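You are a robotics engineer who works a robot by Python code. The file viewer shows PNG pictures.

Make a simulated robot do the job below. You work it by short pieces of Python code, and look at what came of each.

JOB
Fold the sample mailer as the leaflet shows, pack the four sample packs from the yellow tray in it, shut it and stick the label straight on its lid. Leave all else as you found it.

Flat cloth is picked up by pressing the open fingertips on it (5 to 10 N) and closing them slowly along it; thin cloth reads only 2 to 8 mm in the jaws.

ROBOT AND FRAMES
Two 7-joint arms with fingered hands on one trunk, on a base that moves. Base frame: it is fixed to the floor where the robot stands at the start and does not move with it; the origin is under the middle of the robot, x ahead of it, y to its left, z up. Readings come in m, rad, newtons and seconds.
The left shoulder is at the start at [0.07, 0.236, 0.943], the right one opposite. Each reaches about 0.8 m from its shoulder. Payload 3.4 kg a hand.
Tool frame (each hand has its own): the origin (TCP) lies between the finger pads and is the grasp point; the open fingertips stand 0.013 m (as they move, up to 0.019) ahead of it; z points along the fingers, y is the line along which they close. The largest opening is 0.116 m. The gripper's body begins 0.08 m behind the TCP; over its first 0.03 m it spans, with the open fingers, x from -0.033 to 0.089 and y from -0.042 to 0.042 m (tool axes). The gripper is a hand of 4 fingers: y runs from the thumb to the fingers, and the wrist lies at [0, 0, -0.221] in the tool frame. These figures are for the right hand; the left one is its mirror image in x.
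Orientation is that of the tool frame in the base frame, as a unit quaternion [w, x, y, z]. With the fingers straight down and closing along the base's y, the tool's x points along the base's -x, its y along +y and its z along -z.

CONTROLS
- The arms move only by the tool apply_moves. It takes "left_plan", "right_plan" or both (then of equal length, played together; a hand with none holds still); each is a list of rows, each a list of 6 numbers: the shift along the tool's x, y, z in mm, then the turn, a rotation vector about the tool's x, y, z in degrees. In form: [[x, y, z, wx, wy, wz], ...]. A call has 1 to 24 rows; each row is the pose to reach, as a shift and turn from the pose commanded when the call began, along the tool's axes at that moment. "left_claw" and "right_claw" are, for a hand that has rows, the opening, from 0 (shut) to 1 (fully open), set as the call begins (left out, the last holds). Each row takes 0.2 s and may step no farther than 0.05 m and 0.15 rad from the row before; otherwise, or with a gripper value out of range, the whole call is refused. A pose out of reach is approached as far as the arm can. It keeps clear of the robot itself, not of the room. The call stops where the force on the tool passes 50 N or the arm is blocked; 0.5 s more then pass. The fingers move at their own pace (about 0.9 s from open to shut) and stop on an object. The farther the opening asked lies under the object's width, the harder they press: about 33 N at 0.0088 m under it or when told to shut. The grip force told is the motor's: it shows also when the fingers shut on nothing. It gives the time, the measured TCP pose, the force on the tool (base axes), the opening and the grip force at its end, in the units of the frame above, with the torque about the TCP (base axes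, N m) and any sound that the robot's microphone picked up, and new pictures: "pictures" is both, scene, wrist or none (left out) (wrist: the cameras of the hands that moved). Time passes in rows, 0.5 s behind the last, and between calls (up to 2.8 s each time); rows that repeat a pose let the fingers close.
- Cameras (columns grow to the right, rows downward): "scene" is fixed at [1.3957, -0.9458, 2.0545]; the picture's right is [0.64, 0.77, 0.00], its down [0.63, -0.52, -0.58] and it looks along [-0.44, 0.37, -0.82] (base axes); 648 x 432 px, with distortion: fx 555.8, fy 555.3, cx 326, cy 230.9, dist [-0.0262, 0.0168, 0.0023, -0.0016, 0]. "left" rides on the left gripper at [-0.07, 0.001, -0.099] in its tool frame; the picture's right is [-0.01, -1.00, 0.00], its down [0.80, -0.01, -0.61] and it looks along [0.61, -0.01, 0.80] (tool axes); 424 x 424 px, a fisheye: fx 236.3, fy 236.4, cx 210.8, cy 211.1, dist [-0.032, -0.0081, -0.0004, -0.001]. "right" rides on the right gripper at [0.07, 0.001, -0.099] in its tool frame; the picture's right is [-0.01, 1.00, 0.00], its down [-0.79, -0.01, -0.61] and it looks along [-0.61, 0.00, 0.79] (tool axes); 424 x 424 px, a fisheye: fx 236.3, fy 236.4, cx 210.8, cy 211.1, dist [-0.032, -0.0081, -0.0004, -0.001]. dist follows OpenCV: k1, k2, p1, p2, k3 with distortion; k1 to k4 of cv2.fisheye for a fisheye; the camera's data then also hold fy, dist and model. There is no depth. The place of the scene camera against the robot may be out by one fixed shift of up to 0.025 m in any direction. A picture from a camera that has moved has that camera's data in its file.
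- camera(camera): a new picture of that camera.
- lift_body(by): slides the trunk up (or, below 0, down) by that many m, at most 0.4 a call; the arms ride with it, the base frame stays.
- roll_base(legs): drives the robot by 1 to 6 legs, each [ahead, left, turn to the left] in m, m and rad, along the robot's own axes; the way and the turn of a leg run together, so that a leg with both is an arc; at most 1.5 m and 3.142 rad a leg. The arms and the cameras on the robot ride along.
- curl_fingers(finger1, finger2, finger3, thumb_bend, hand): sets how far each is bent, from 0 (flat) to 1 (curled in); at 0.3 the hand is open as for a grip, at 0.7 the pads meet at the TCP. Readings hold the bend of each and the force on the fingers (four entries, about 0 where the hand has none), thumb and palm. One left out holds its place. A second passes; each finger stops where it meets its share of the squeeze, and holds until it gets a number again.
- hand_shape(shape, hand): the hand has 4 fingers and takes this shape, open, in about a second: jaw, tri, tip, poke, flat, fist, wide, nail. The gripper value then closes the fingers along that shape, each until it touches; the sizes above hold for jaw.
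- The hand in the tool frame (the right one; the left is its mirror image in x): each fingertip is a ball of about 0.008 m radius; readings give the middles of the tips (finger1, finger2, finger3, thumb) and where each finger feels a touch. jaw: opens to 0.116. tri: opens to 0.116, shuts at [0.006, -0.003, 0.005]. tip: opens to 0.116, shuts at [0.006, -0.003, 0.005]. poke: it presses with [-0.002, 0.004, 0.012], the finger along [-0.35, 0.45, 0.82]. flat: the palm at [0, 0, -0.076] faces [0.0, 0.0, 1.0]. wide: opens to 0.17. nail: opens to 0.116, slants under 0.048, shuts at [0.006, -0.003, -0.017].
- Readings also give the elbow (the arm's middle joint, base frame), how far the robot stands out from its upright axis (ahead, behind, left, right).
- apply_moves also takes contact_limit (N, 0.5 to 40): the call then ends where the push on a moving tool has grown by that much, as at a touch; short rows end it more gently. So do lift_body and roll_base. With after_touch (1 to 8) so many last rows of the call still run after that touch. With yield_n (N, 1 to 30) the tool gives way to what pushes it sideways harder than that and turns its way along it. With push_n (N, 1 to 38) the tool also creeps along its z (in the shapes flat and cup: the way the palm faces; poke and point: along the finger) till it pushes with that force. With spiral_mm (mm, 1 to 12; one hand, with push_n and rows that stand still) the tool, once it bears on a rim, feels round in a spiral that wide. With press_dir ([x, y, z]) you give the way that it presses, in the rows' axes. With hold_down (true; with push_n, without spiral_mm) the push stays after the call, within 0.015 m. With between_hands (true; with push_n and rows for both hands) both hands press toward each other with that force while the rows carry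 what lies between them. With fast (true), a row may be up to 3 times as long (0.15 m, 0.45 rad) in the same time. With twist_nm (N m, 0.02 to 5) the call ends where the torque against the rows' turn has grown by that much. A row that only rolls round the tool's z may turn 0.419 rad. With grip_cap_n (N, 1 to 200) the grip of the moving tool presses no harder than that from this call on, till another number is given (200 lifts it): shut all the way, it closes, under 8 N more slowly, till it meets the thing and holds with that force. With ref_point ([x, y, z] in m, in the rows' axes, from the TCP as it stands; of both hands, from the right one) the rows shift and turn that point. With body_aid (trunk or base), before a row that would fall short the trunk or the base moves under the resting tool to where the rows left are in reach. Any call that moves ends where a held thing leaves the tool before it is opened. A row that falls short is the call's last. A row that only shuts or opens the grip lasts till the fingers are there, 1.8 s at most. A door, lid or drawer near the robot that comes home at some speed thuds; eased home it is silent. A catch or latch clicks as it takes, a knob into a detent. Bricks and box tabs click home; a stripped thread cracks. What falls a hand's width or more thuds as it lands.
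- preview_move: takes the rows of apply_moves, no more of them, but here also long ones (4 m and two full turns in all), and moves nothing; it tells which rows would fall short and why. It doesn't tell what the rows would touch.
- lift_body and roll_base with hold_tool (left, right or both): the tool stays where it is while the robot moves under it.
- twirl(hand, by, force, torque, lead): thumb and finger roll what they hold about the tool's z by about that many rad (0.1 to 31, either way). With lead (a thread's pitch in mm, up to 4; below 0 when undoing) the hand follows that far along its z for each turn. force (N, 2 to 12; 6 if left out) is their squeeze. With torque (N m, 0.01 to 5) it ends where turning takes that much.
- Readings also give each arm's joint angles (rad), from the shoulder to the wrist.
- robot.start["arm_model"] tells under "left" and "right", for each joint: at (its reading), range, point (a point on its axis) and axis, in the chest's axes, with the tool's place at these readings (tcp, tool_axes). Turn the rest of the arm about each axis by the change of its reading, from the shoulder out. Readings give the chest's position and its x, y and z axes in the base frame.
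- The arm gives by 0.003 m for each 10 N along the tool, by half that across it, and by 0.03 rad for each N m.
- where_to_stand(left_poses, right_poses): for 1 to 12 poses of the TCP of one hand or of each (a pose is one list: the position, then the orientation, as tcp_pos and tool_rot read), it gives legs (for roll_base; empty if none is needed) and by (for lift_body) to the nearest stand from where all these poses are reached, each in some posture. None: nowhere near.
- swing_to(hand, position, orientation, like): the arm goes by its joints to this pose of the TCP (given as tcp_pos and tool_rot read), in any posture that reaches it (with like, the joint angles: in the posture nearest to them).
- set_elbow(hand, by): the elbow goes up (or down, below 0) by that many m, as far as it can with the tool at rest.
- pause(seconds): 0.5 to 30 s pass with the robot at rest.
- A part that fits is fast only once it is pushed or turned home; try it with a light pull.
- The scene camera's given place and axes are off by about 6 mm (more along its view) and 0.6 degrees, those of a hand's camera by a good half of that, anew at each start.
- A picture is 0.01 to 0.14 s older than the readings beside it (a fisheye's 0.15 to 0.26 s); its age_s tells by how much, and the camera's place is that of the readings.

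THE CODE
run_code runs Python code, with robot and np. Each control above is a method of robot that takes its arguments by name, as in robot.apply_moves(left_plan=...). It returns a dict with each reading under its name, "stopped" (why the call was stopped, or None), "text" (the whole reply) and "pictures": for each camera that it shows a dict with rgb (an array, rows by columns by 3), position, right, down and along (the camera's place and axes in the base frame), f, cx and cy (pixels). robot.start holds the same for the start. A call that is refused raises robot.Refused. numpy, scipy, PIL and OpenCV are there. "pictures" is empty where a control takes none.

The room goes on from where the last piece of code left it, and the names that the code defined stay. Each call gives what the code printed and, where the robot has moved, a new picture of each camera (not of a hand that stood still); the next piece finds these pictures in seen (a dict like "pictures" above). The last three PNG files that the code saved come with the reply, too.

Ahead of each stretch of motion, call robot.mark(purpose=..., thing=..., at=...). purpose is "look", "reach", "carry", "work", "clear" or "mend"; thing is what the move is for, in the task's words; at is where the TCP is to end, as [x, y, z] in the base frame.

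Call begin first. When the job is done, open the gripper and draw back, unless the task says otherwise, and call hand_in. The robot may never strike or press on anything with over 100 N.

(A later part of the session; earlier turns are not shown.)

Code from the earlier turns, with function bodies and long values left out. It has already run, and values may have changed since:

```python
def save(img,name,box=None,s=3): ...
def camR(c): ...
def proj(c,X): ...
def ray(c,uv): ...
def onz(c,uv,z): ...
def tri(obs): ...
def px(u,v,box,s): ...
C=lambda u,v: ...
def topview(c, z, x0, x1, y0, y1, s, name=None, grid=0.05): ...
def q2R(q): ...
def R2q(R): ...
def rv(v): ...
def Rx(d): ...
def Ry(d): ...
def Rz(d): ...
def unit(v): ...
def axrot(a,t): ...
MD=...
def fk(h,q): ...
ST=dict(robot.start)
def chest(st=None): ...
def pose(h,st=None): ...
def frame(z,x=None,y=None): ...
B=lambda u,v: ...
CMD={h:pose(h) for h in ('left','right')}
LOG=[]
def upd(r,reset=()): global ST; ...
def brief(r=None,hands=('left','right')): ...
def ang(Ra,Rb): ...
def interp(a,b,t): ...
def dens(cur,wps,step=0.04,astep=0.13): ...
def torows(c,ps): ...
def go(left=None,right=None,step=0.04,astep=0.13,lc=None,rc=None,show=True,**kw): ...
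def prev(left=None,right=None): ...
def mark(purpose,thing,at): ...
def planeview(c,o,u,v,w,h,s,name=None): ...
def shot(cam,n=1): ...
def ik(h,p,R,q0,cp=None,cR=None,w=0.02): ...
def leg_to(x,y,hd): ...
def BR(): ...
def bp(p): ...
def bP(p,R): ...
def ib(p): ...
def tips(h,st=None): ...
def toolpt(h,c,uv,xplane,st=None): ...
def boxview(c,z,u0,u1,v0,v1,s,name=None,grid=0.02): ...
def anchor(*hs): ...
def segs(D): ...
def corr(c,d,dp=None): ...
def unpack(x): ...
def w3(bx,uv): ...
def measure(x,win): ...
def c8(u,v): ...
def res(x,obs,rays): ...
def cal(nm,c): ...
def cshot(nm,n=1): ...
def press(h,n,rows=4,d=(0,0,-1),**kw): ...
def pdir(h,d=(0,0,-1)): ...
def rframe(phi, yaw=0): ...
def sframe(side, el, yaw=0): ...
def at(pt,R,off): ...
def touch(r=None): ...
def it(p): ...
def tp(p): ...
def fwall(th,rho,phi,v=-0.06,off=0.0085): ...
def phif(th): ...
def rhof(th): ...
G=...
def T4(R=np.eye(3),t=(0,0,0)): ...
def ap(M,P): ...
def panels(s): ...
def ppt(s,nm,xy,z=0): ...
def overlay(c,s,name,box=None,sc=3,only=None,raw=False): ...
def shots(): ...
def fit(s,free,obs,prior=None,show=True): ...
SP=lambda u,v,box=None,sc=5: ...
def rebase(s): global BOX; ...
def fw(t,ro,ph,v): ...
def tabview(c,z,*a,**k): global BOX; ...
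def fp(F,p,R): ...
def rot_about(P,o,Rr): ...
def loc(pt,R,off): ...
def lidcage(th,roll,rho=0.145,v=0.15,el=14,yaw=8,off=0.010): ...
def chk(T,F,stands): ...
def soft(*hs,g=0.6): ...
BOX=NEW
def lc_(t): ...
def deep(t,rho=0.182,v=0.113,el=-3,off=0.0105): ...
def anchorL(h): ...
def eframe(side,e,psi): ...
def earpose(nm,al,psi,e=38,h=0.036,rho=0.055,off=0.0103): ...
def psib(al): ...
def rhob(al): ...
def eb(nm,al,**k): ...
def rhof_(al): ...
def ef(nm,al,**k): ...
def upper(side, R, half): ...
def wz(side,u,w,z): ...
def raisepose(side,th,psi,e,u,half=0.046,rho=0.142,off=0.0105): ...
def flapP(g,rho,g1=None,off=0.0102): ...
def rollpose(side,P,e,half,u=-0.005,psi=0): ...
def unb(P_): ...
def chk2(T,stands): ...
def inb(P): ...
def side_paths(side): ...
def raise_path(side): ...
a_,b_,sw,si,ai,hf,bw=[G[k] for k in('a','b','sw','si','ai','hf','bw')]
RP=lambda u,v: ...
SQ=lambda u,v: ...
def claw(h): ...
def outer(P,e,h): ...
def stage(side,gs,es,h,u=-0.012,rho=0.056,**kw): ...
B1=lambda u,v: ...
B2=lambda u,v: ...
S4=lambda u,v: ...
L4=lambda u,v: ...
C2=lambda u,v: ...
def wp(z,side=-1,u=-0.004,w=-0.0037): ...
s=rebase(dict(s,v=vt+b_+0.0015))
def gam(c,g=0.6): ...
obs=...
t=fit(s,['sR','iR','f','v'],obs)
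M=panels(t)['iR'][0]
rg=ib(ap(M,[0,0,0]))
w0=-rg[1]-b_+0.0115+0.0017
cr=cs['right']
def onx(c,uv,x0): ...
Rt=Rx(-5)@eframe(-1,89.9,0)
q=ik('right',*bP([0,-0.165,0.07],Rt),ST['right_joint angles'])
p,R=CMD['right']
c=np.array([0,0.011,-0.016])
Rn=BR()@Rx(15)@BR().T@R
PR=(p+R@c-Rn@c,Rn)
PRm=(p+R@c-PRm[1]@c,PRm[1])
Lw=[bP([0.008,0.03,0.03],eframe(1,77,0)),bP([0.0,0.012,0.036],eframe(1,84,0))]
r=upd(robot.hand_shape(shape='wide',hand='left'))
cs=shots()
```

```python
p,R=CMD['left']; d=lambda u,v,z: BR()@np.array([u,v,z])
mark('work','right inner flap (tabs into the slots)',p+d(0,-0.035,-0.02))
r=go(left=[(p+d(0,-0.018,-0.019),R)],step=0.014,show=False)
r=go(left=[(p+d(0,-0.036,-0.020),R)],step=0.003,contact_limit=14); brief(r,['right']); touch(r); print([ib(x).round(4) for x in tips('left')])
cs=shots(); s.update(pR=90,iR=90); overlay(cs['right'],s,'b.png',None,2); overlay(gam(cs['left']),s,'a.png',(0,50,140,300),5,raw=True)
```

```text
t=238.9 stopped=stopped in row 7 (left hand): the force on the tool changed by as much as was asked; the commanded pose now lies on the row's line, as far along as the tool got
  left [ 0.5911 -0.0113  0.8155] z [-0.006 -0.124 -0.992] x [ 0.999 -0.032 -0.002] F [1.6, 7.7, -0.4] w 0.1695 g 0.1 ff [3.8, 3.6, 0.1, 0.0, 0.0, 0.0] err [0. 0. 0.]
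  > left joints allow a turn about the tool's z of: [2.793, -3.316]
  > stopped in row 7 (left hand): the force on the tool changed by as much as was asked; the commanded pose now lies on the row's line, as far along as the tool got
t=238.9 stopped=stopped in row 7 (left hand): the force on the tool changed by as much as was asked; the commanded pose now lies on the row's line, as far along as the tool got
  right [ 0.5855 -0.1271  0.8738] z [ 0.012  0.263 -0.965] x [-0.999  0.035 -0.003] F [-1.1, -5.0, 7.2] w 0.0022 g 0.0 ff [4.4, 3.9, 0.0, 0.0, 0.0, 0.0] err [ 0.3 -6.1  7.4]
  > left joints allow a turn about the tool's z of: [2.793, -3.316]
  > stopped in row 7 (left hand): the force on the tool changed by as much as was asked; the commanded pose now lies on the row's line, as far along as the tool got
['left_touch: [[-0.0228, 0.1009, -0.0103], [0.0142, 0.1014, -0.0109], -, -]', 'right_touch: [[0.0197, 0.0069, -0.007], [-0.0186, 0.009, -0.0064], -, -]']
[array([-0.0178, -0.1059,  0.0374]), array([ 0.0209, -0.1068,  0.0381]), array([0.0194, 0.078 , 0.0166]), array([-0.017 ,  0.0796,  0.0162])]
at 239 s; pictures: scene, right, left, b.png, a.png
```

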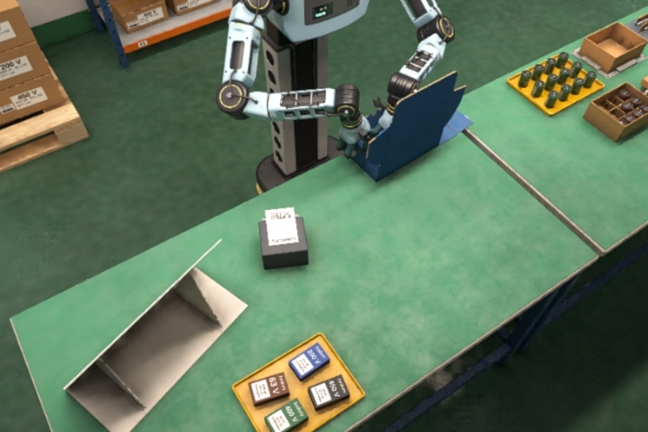

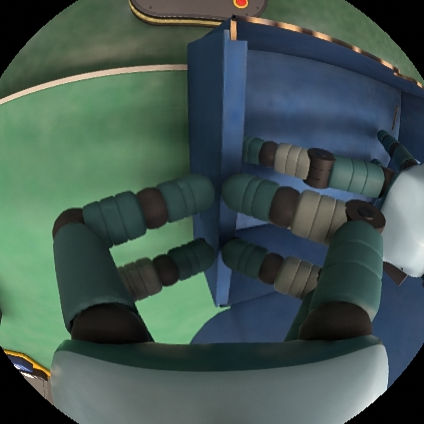

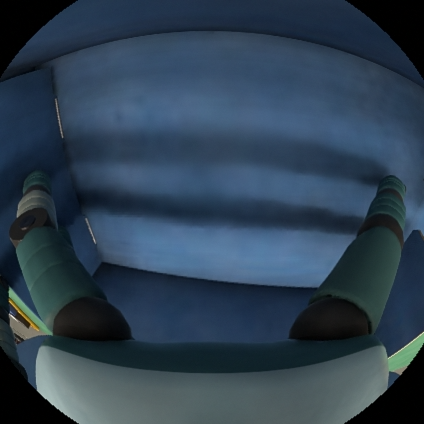

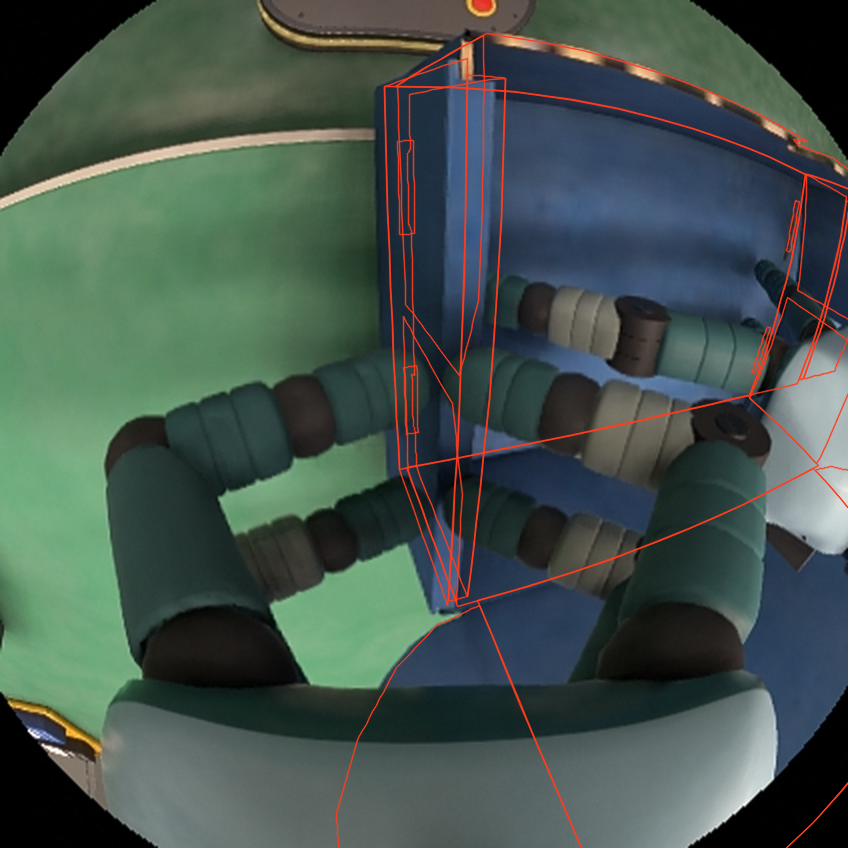

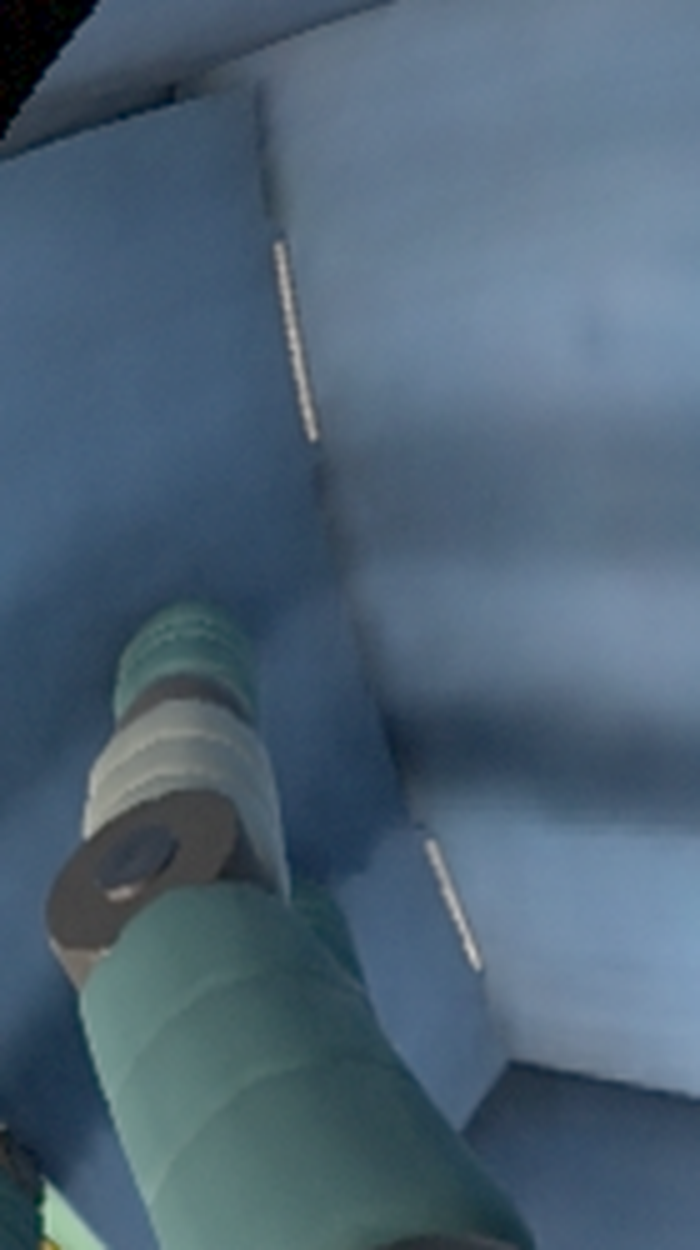

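```python
cl,cr=cs['left'],cs['right']; A5=lambda u,v:px(u,v,(0,50),5)
obs=[(cl,'iR',(si,-ai),A5(255,87)),(cl,'iR',(si+.004,-0.058),A5(283,240)),(cl,'iR',(si+.004,0.058),A5(482,968)),(cl,'base',(-a_,-0.1235),A5(178,99)),
(cr,'f',(hf,bw),C2(467,34)),(cr,'sR',(sw,-a_),C2(452,58)),(cr,'sR',(0,-a_),C2(378,87)),(cr,'pR',(G['st'],-ai),C2(492,81)),(cr,'sR',(sw,a_),C2(436,610))]
t=fit(dict(s,pR=78,iR=92),['u','v','yaw','sR','iR','f'],obs)
M=panels(t)['iR'][0]; print(ib(ap(M,[si+.004,0,0])),t['v'])
overlay(gam(cl),t,'a.png',None,3); overlay(cr,t,'b.png',None,3)
print(LOG[-1]['text'])
```

```text
{'u': 0.0027, 'v': -0.0049, 'yaw': -0.7618, 'sR': 90.7011, 'iR': 90.1008, 'f': 85.5133}
res [-3.7 -2.8 -0.5 -0.5  0.7  1.4  0.5 -4.3  0.1 -0.  -0.   1.9 -2.5  1.2  0.5 -0.1 -0.8 -0.1]
[ 0.0013 -0.1098  0.0047] -0.00486579157204974
time: 238.9
left_tcp_pos: [0.5911, -0.0113, 0.8155]
left_tool_rot: [0.062, 0.998, -0.016, -0.002]
left_contact_force: [1.6, 7.7, -0.4]
left_torque: [-0.12, 0.03, -0.03]
left_gripper_width: 0.1695
left_grasp_force: 0.1
left_shape: wide
left_bend: [0.0, 0.0, 0.0, 0.0]
left_finger forces: [3.8, 3.6, 0.1, 0.0, 0.0, 0.0]
left_fingertips: [[-0.0188, 0.0913, -0.0122], [0.0199, 0.0925, -0.0128], [0.0191, -0.0936, -0.0143], [-0.0173, -0.0954, -0.0141]]
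left_touch: [[-0.0228, 0.1009, -0.0103], [0.0142, 0.1014, -0.0109], -, -]
left_joint angles: [0.805, 0.269, -1.15, 1.58, 0.881, -1.588, -0.396]
left_elbow: [0.4612, 0.2914, 1.0147]
right_tcp_pos: [0.5855, -0.1271, 0.8738]
right_tool_rot: [0.004, 0.017, 0.991, 0.133]
right_contact_force: [-1.1, -5.0, 7.2]
right_torque: [0.12, 0.0, -0.01]
right_gripper_width: 0.0022
right_grasp_force: 0.0
right_shape: nail
right_bend: [0.74, 0.73, 0.74, 0.51]
right_finger forces: [4.4, 3.9, 0.0, 0.0, 0.0, 0.0]
right_fingertips: [[0.0183, 0.0096, -0.0156], [-0.0189, 0.0108, -0.0157], [-0.0188, -0.0095, -0.0176], [0.0189, -0.0096, -0.0171]]
right_touch: [[0.0197, 0.0069, -0.007], [-0.0186, 0.009, -0.0064], -, -]
right_joint angles: [0.735, 0.696, -0.897, 1.864, 1.173, -1.581, -0.733]
right_elbow: [0.3507, -0.3786, 1.0415]
left joints allow a turn about the tool's z of: [2.793, -3.316]
trunk travel left (down, up): [-0.701, 0.239]
robot x, y, heading: [0.1587, 0.0385, -0.104]
stands out: [0.494, 0.263, 0.353, 0.47]
chest position: [0.1625, 0.0378, 1.195]
chest axes: [[0.9943, -0.1061, -0.0019], [0.1061, 0.9944, 0.0002], [0.0019, -0.0004, 1.0]]
stopped in row 7 (left hand): the force on the tool changed by as much as was asked; the commanded pose now lies on the row's line, as far along as the tool got
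at 239 s; pictures: a.png, b.png
```

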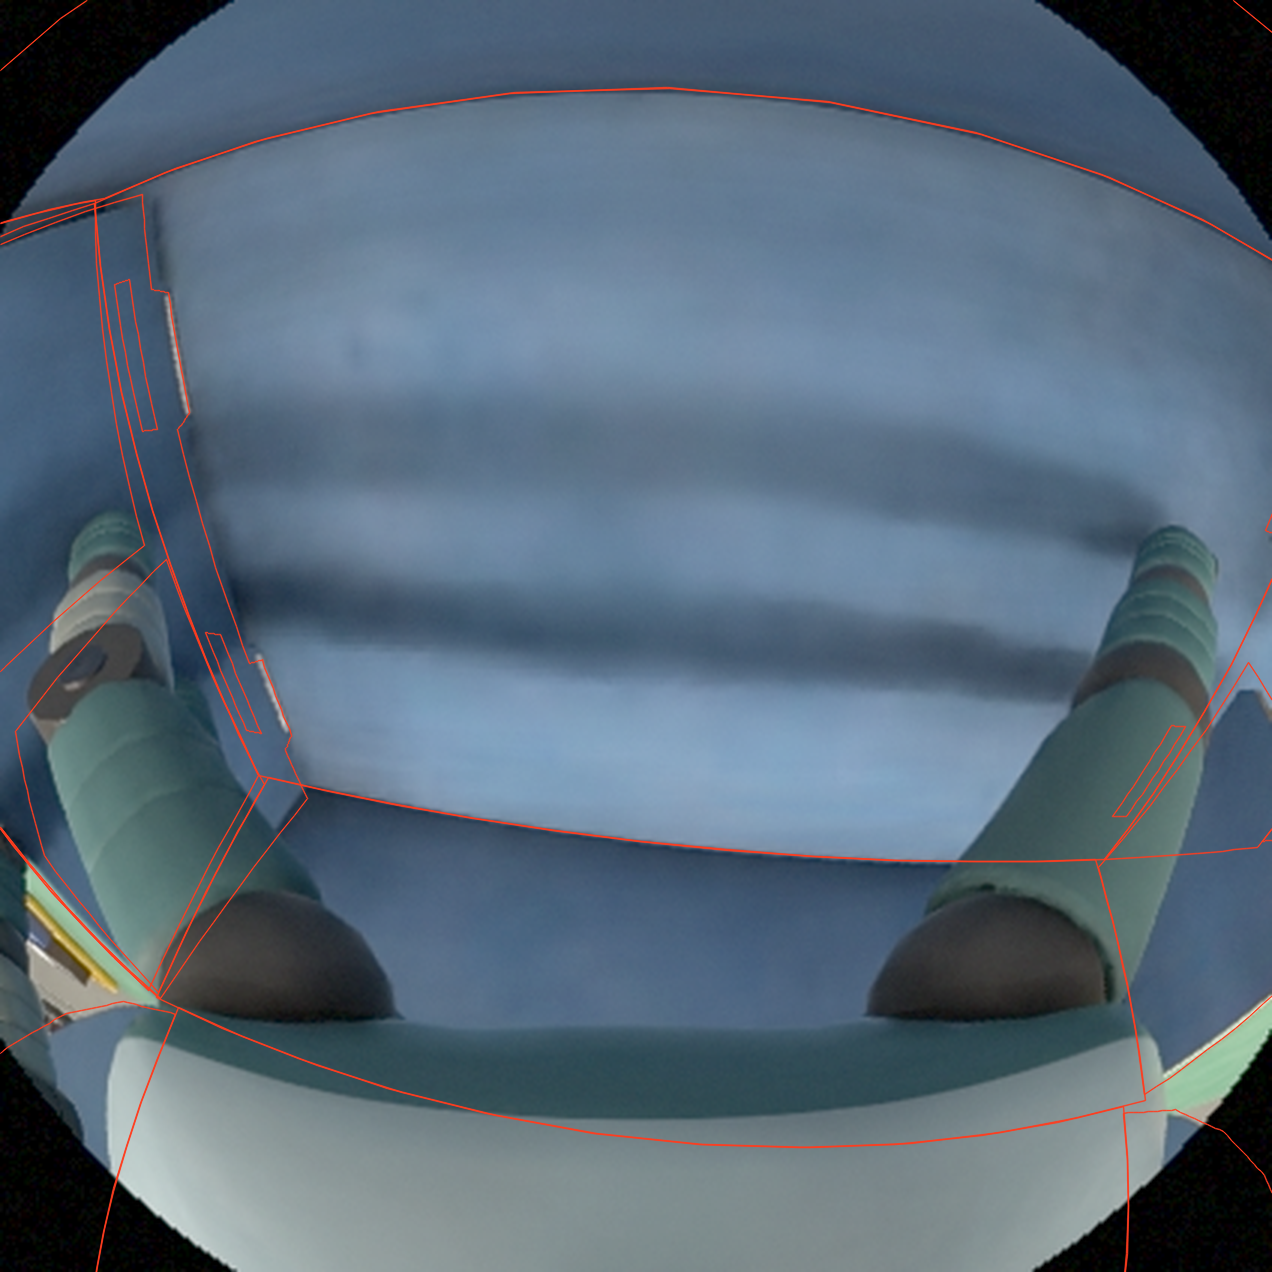

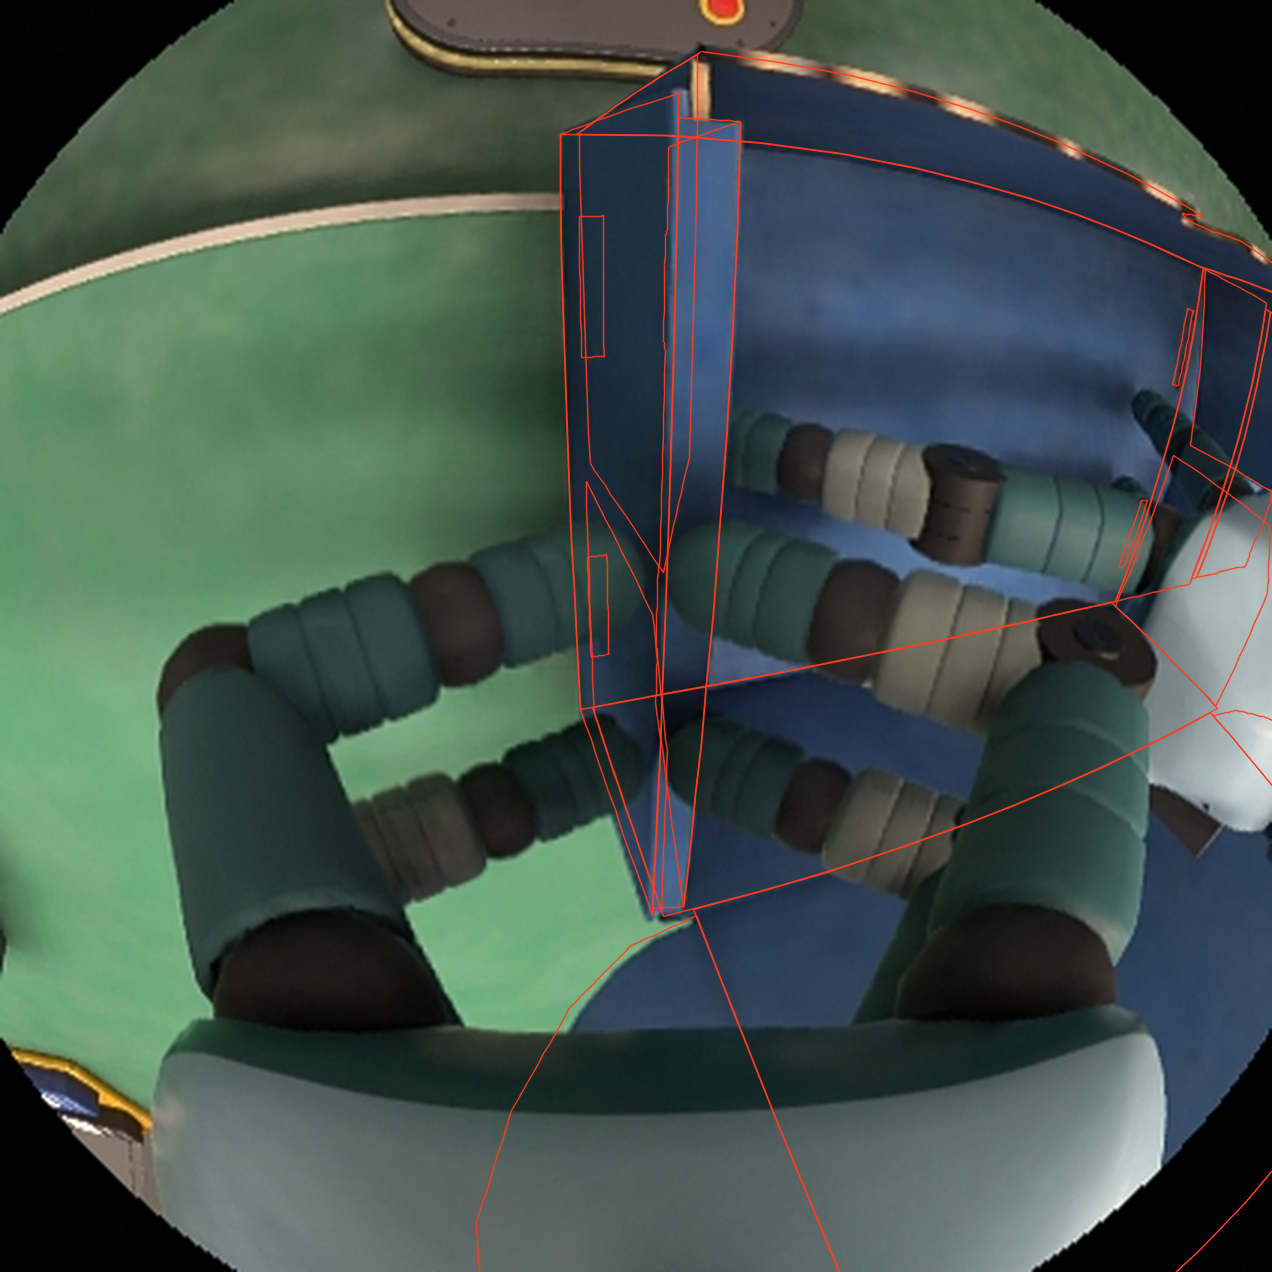

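```python
s=rebase(t)
r=press('right',3,rows=4,hold_down=True); print(ST['left_contact_force'],ST['right_mean force'])
anchorL('left'); print(inb(CMD['left']))
Lw=[bP([0.0,-0.012,0.009],eframe(1,87,0)),bP([0.0,-0.022,0.0085],eframe(1,87,0))]
r=go(left=Lw,step=0.003,astep=0.04,contact_limit=12); brief(r,['right']); touch(r); print([ib(x).round(4) for x in tips('left')])
cs=shots(); s.update(sR=90,pR=90,iR=90); overlay(cs['right'],s,'b.png',None,2); overlay(gam(cs['left']),s,'a.png',(0,50,140,300),5)
```

```text
t=240.3 stopped=None
  right [ 0.5859 -0.1253  0.8715] z [ 0.012  0.263 -0.965] x [-0.999  0.035 -0.003] F [0.2, -0.8, -0.4] w 0.0029 g 0.0 ff [0.1, 0.1, 1.0, 0.0, 0.0, 0.1] err [0. 0. 0.]
  > right joints allow a turn about the tool's z of: [4.014, -2.269]
[-0.6, 0.3, 0.4] [-0.37, -1.76, 1.8]
[-0.002 -0.015  0.014]
t=242.1 stopped=None
  left [ 0.5921 -0.0206  0.8101] z [ 0.001 -0.062 -0.998] x [ 0.999 -0.04   0.003] F [-0.3, 7.0, 2.1] w 0.1688 g 0.1 ff [0.0, 6.3, 0.0, 0.0, 0.0, 0.0] err [-0.4  0.9  0.1]
  > left joints allow a turn about the tool's z of: [2.793, -3.142]
t=242.1 stopped=None
  right [ 0.5866 -0.1258  0.8706] z [ 0.014  0.262 -0.965] x [-0.999  0.035 -0.005] F [0.6, -4.7, 3.2] w 0.003 g 0.0 ff [0.1, 0.1, 3.7, 0.0, 2.0, 0.0] err [ 0.7 -0.5 -0.9]
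  > left joints allow a turn about the tool's z of: [2.793, -3.142]
['left_touch: [-, [0.0161, 0.1014, -0.0103], -, -]', 'right_touch: [-, -, [-0.0195, -0.0061, -0.0112], [0.0186, -0.0051, -0.0109]]']
[array([-0.0189, -0.1113,  0.0259]), array([ 0.0195, -0.1119,  0.0262]), array([0.0178, 0.0734, 0.0171]), array([-0.0186,  0.0748,  0.0167])]
at 242 s; pictures: scene, right, left, b.png, a.png
```

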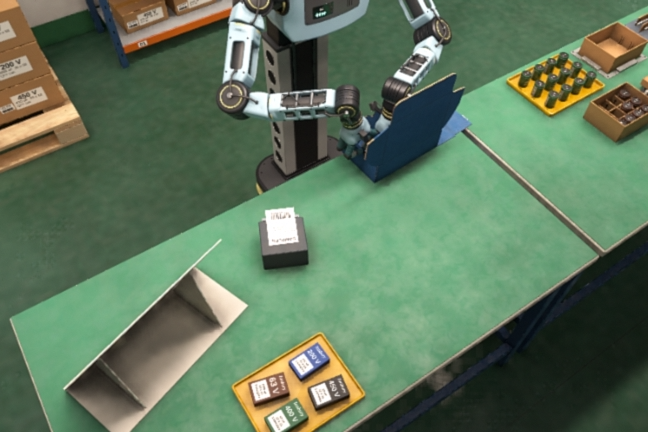

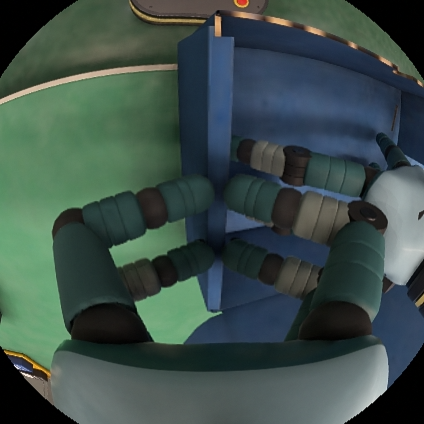

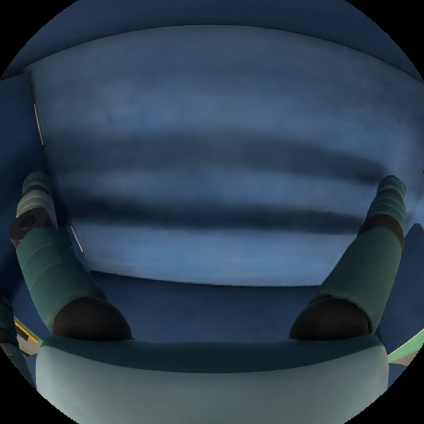

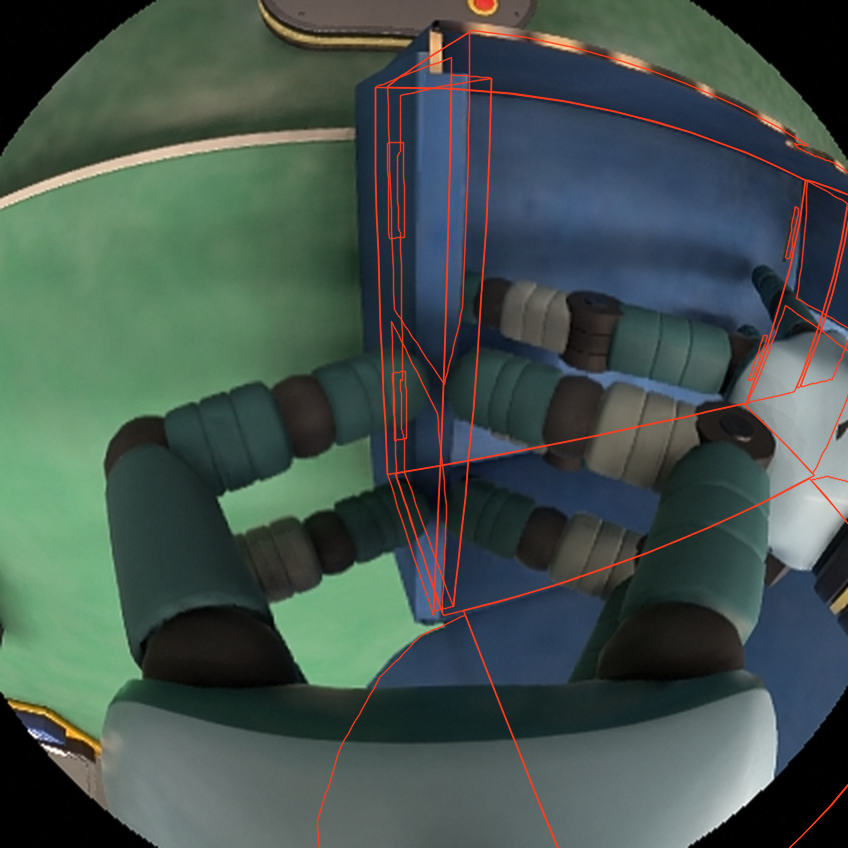

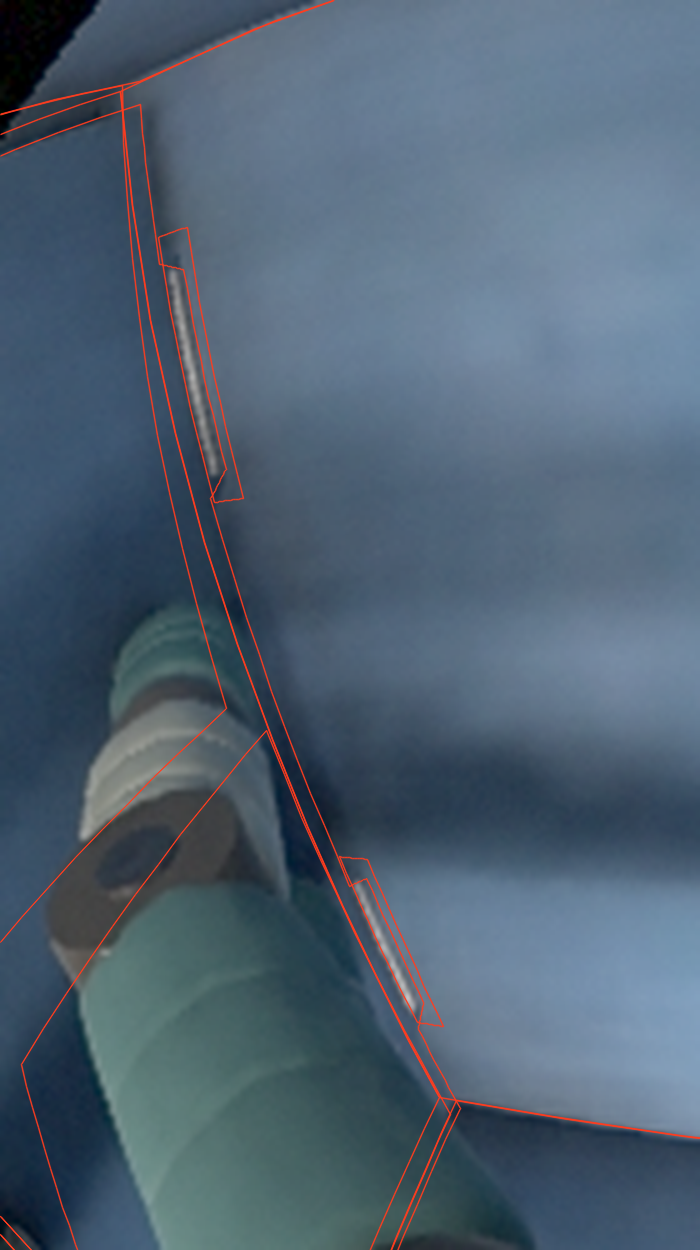

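```python
anchorL('right'); pl,Rl=CMD['left']; pr,Rr=CMD['right']
r=go(left=[(pl+d(0,-0.014,0),Rl)],right=[(pr+d(0,0,-0.002),Rr)],step=0.0025,contact_limit=14); touch(r); print([ib(x).round(4) for x in tips('left')])
cs=shots(); overlay(cs['right'],s,'b.png',None,2); overlay(gam(cs['left']),s,'a.png',(0,50,140,300),5,raw=True)
```

```text
t=243.9 stopped=stopped in row 6 (left hand): the force on the tool changed by as much as was asked; the commanded pose now lies on the row's line, as far along as the tool got
  left [ 0.5932 -0.0272  0.8076] z [ 0.005 -0.052 -0.999] x [ 0.999 -0.034  0.007] F [1.0, 6.6, -2.1] w 0.1694 g 0.0 ff [0.1, 6.9, 0.0, 0.0, 0.0, 0.0] err [0. 0. 0.]
  right [ 0.5875 -0.1298  0.8721] z [ 0.017  0.259 -0.966] x [-0.999  0.041 -0.007] F [-1.7, -6.5, 4.1] w 0.002 g 0.1 ff [0.1, 0.0, 5.8, 0.0, 2.3, 0.0] err [0. 0. 0.]
  > left joints allow a turn about the tool's z of: [2.793, -3.142]
  > right joints allow a turn about the tool's z of: [4.014, -2.269]
  > stopped in row 6 (left hand): the force on the tool changed by as much as was asked; the commanded pose now lies on the row's line, as far along as the tool got
['left_touch: [-, [0.0149, 0.1034, -0.0122], -, -]', 'right_touch: [-, -, [-0.0193, -0.006, -0.0094], [0.0165, -0.006, -0.0089]]']
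[array([-0.0165, -0.1202,  0.0232]), array([ 0.0212, -0.1208,  0.0242]), array([0.0186, 0.0668, 0.0157]), array([-0.0178,  0.0681,  0.0151])]
at 244 s; pictures: scene, right, left, b.png, a.png
```

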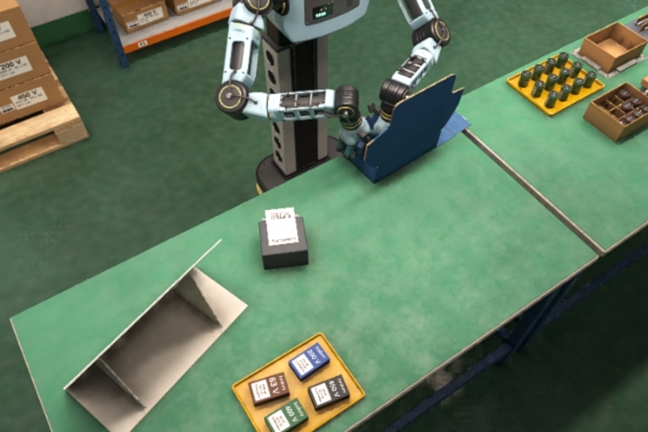

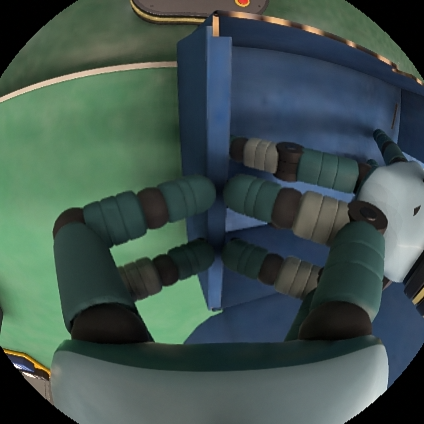

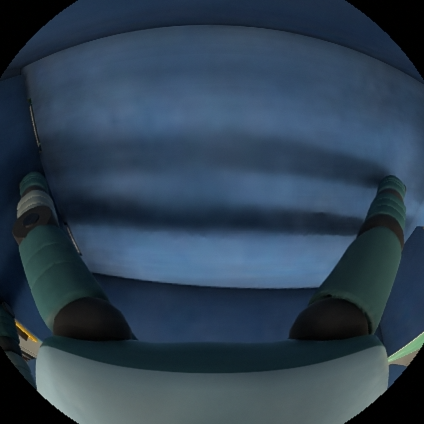

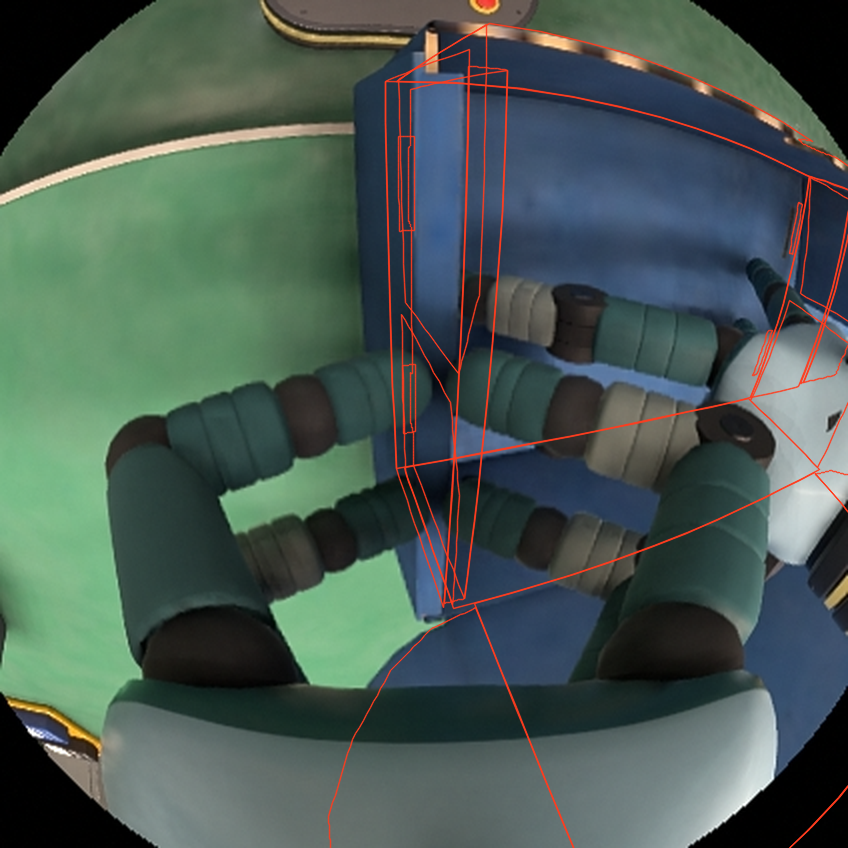

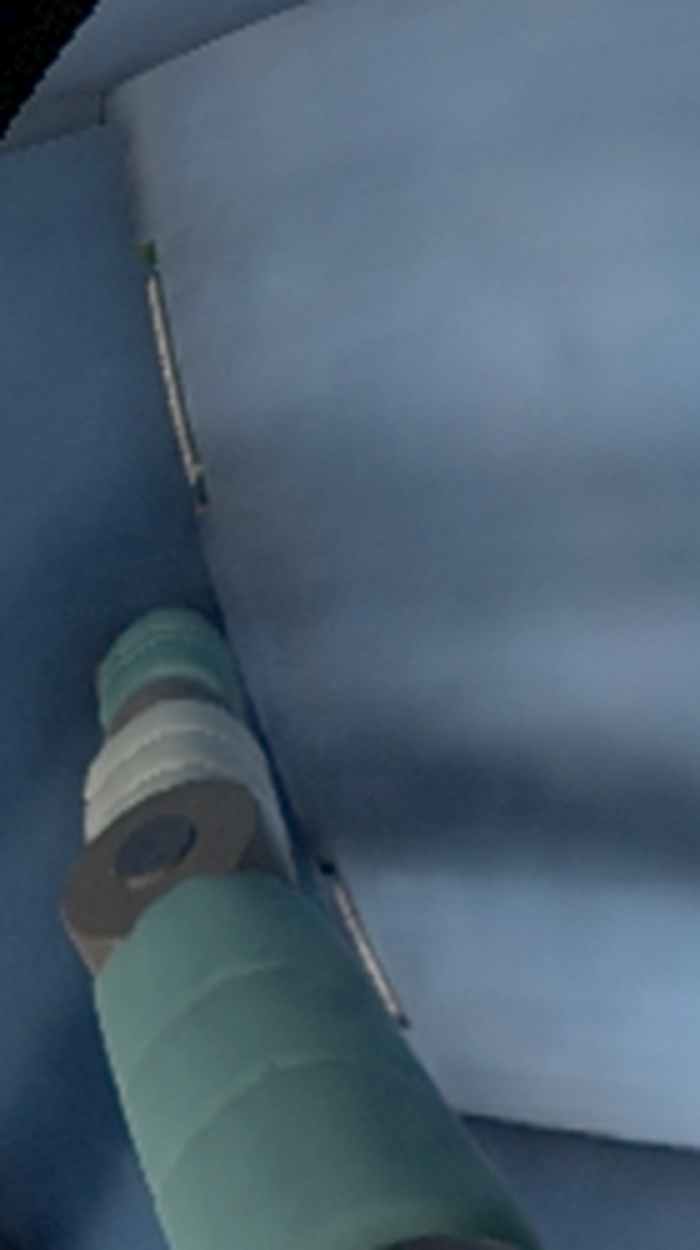

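```python
anchorL('left'); pl,Rl=CMD['left']
mark('clear','right inner flap',pl+d(0,0.022,0.008))
r=go(left=[(pl+d(0,0.008,0.001),Rl),(pl+d(0,0.022,0.008),Rl)],step=0.008); brief(r,['right']); touch(r)
cs=shots(); overlay(cs['right'],s,'b.png',None,3,raw=True); overlay(gam(cshot('left',4)),s,'a.png',(0,50,140,300),5,raw=True)
```

```text
t=245.7 stopped=None
  left [ 0.5936 -0.0058  0.8183] z [ 0.001 -0.05  -0.999] x [ 0.999 -0.042  0.003] F [0.2, 0.3, -0.7] w 0.1696 g 0.1 ff [0.1, 0.0, 0.0, 0.0, 0.0, 0.0] err [-0.4  1.5  2. ]
  > left joints allow a turn about the tool's z of: [2.793, -3.316]
t=245.7 stopped=None
  right [ 0.5858 -0.1282  0.871 ] z [ 0.015  0.26  -0.966] x [-0.999  0.041 -0.005] F [0.1, 0.4, 0.7] w 0.003 g 0.0 ff [0.1, 0.1, 0.1, 0.1, 0.1, 0.1] err [-1.7  1.6 -1.1]
  > left joints allow a turn about the tool's z of: [2.793, -3.316]
[]
at 246 s; pictures: scene, left, b.png, a.png
```

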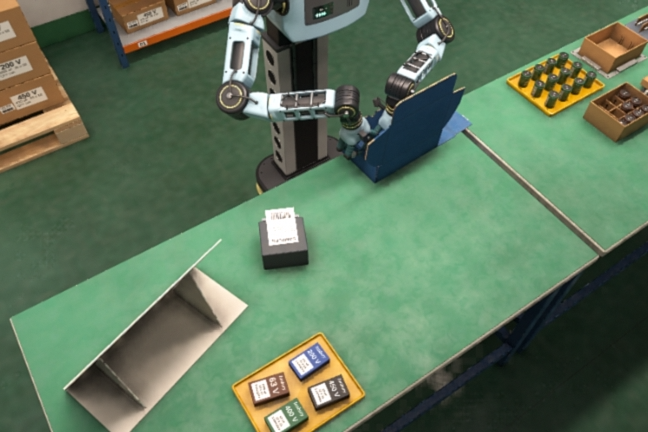

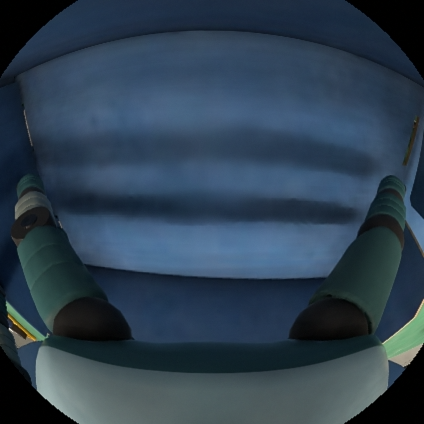

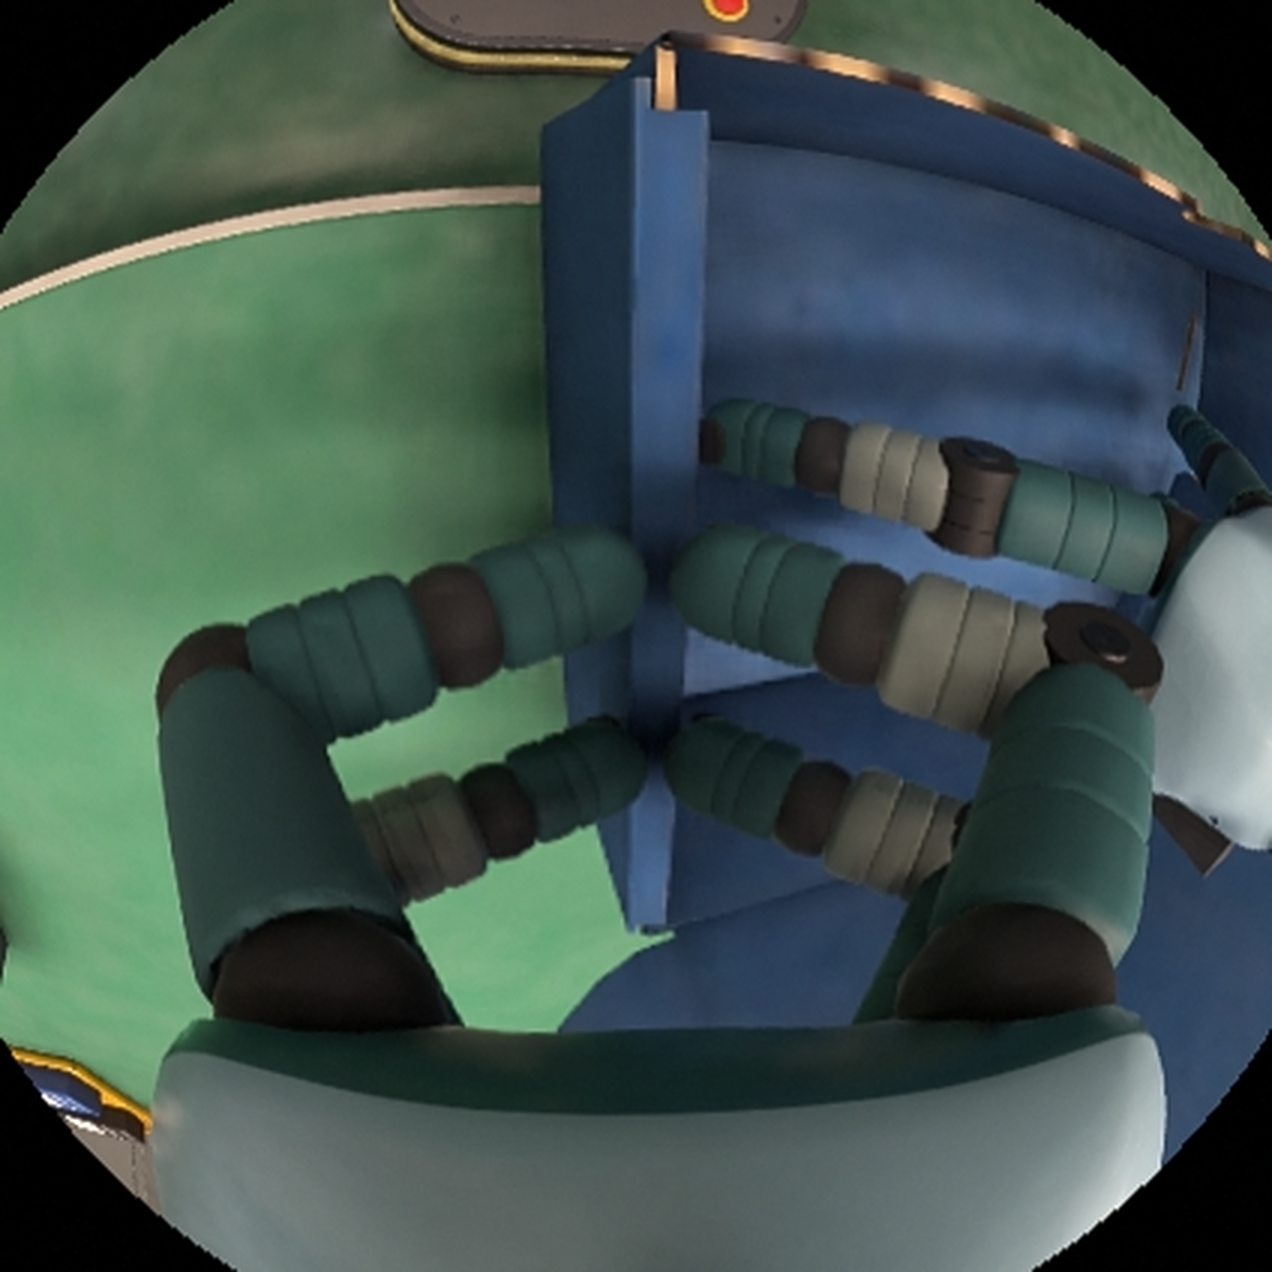

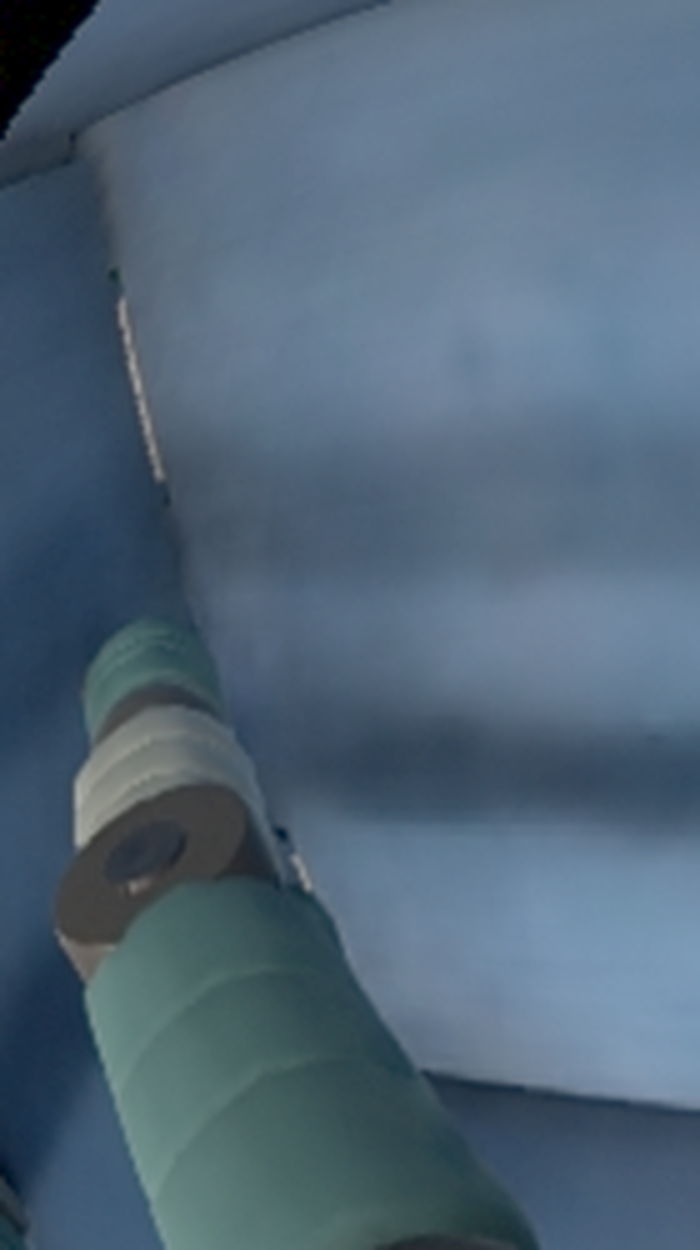

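```python
cl,cr=cs['left'],cs['right']
obs=[(cl,'base',(-.063,-.119),A5(118,268)),(cl,'base',(-.028,-.119),A5(170,505)),(cl,'base',(.028,-.119),A5(283,826)),(cl,'base',[(-a_,-.1),(-a_,.1)],(210,31)),(cl,'base',[(a_,-.1),(a_,.1)],(230,277)),
(cr,'f',(hf,bw),C(668,40)),(cr,'sR',(sw,-a_),C(643,80)),(cr,'sR',(0,-a_),C(546,128)),(cr,'sR',(sw,a_),C(632,930))]
t=fit(s,['u','v','yaw','sR','f'],obs); s=rebase(t); s.update(pR=90,iR=90)
print(BOX,[ib(x).round(4) for x in tips('right')])
overlay(gam(cl),s,'a.png',None,2); overlay(cr,s,'b.png',None,2); overlay(cs['scene'],s,'c.png',(270,40,550,280),4)
```

```text
{'u': 0.0015, 'v': -0.0072, 'yaw': -0.3095, 'sR': 90.7749, 'f': 86.0915}
res [ 1.1 -0.8  1.3 -0.3  2.   1.  -0.5 -0.6 -0.4  0.  -0.  -0.6 -2.4  0.1 -0.1 -1.1]
{'c': array([ 0.5947, -0.0068,  0.8015]), 'yaw': -3.1178787549702625} [array([-0.0215, -0.1172,  0.0886]), array([ 0.0161, -0.1165,  0.089 ]), array([ 0.0178, -0.1348,  0.0832]), array([-0.0208, -0.1353,  0.0843])]
at 246 s; pictures: a.png, b.png, c.png
```

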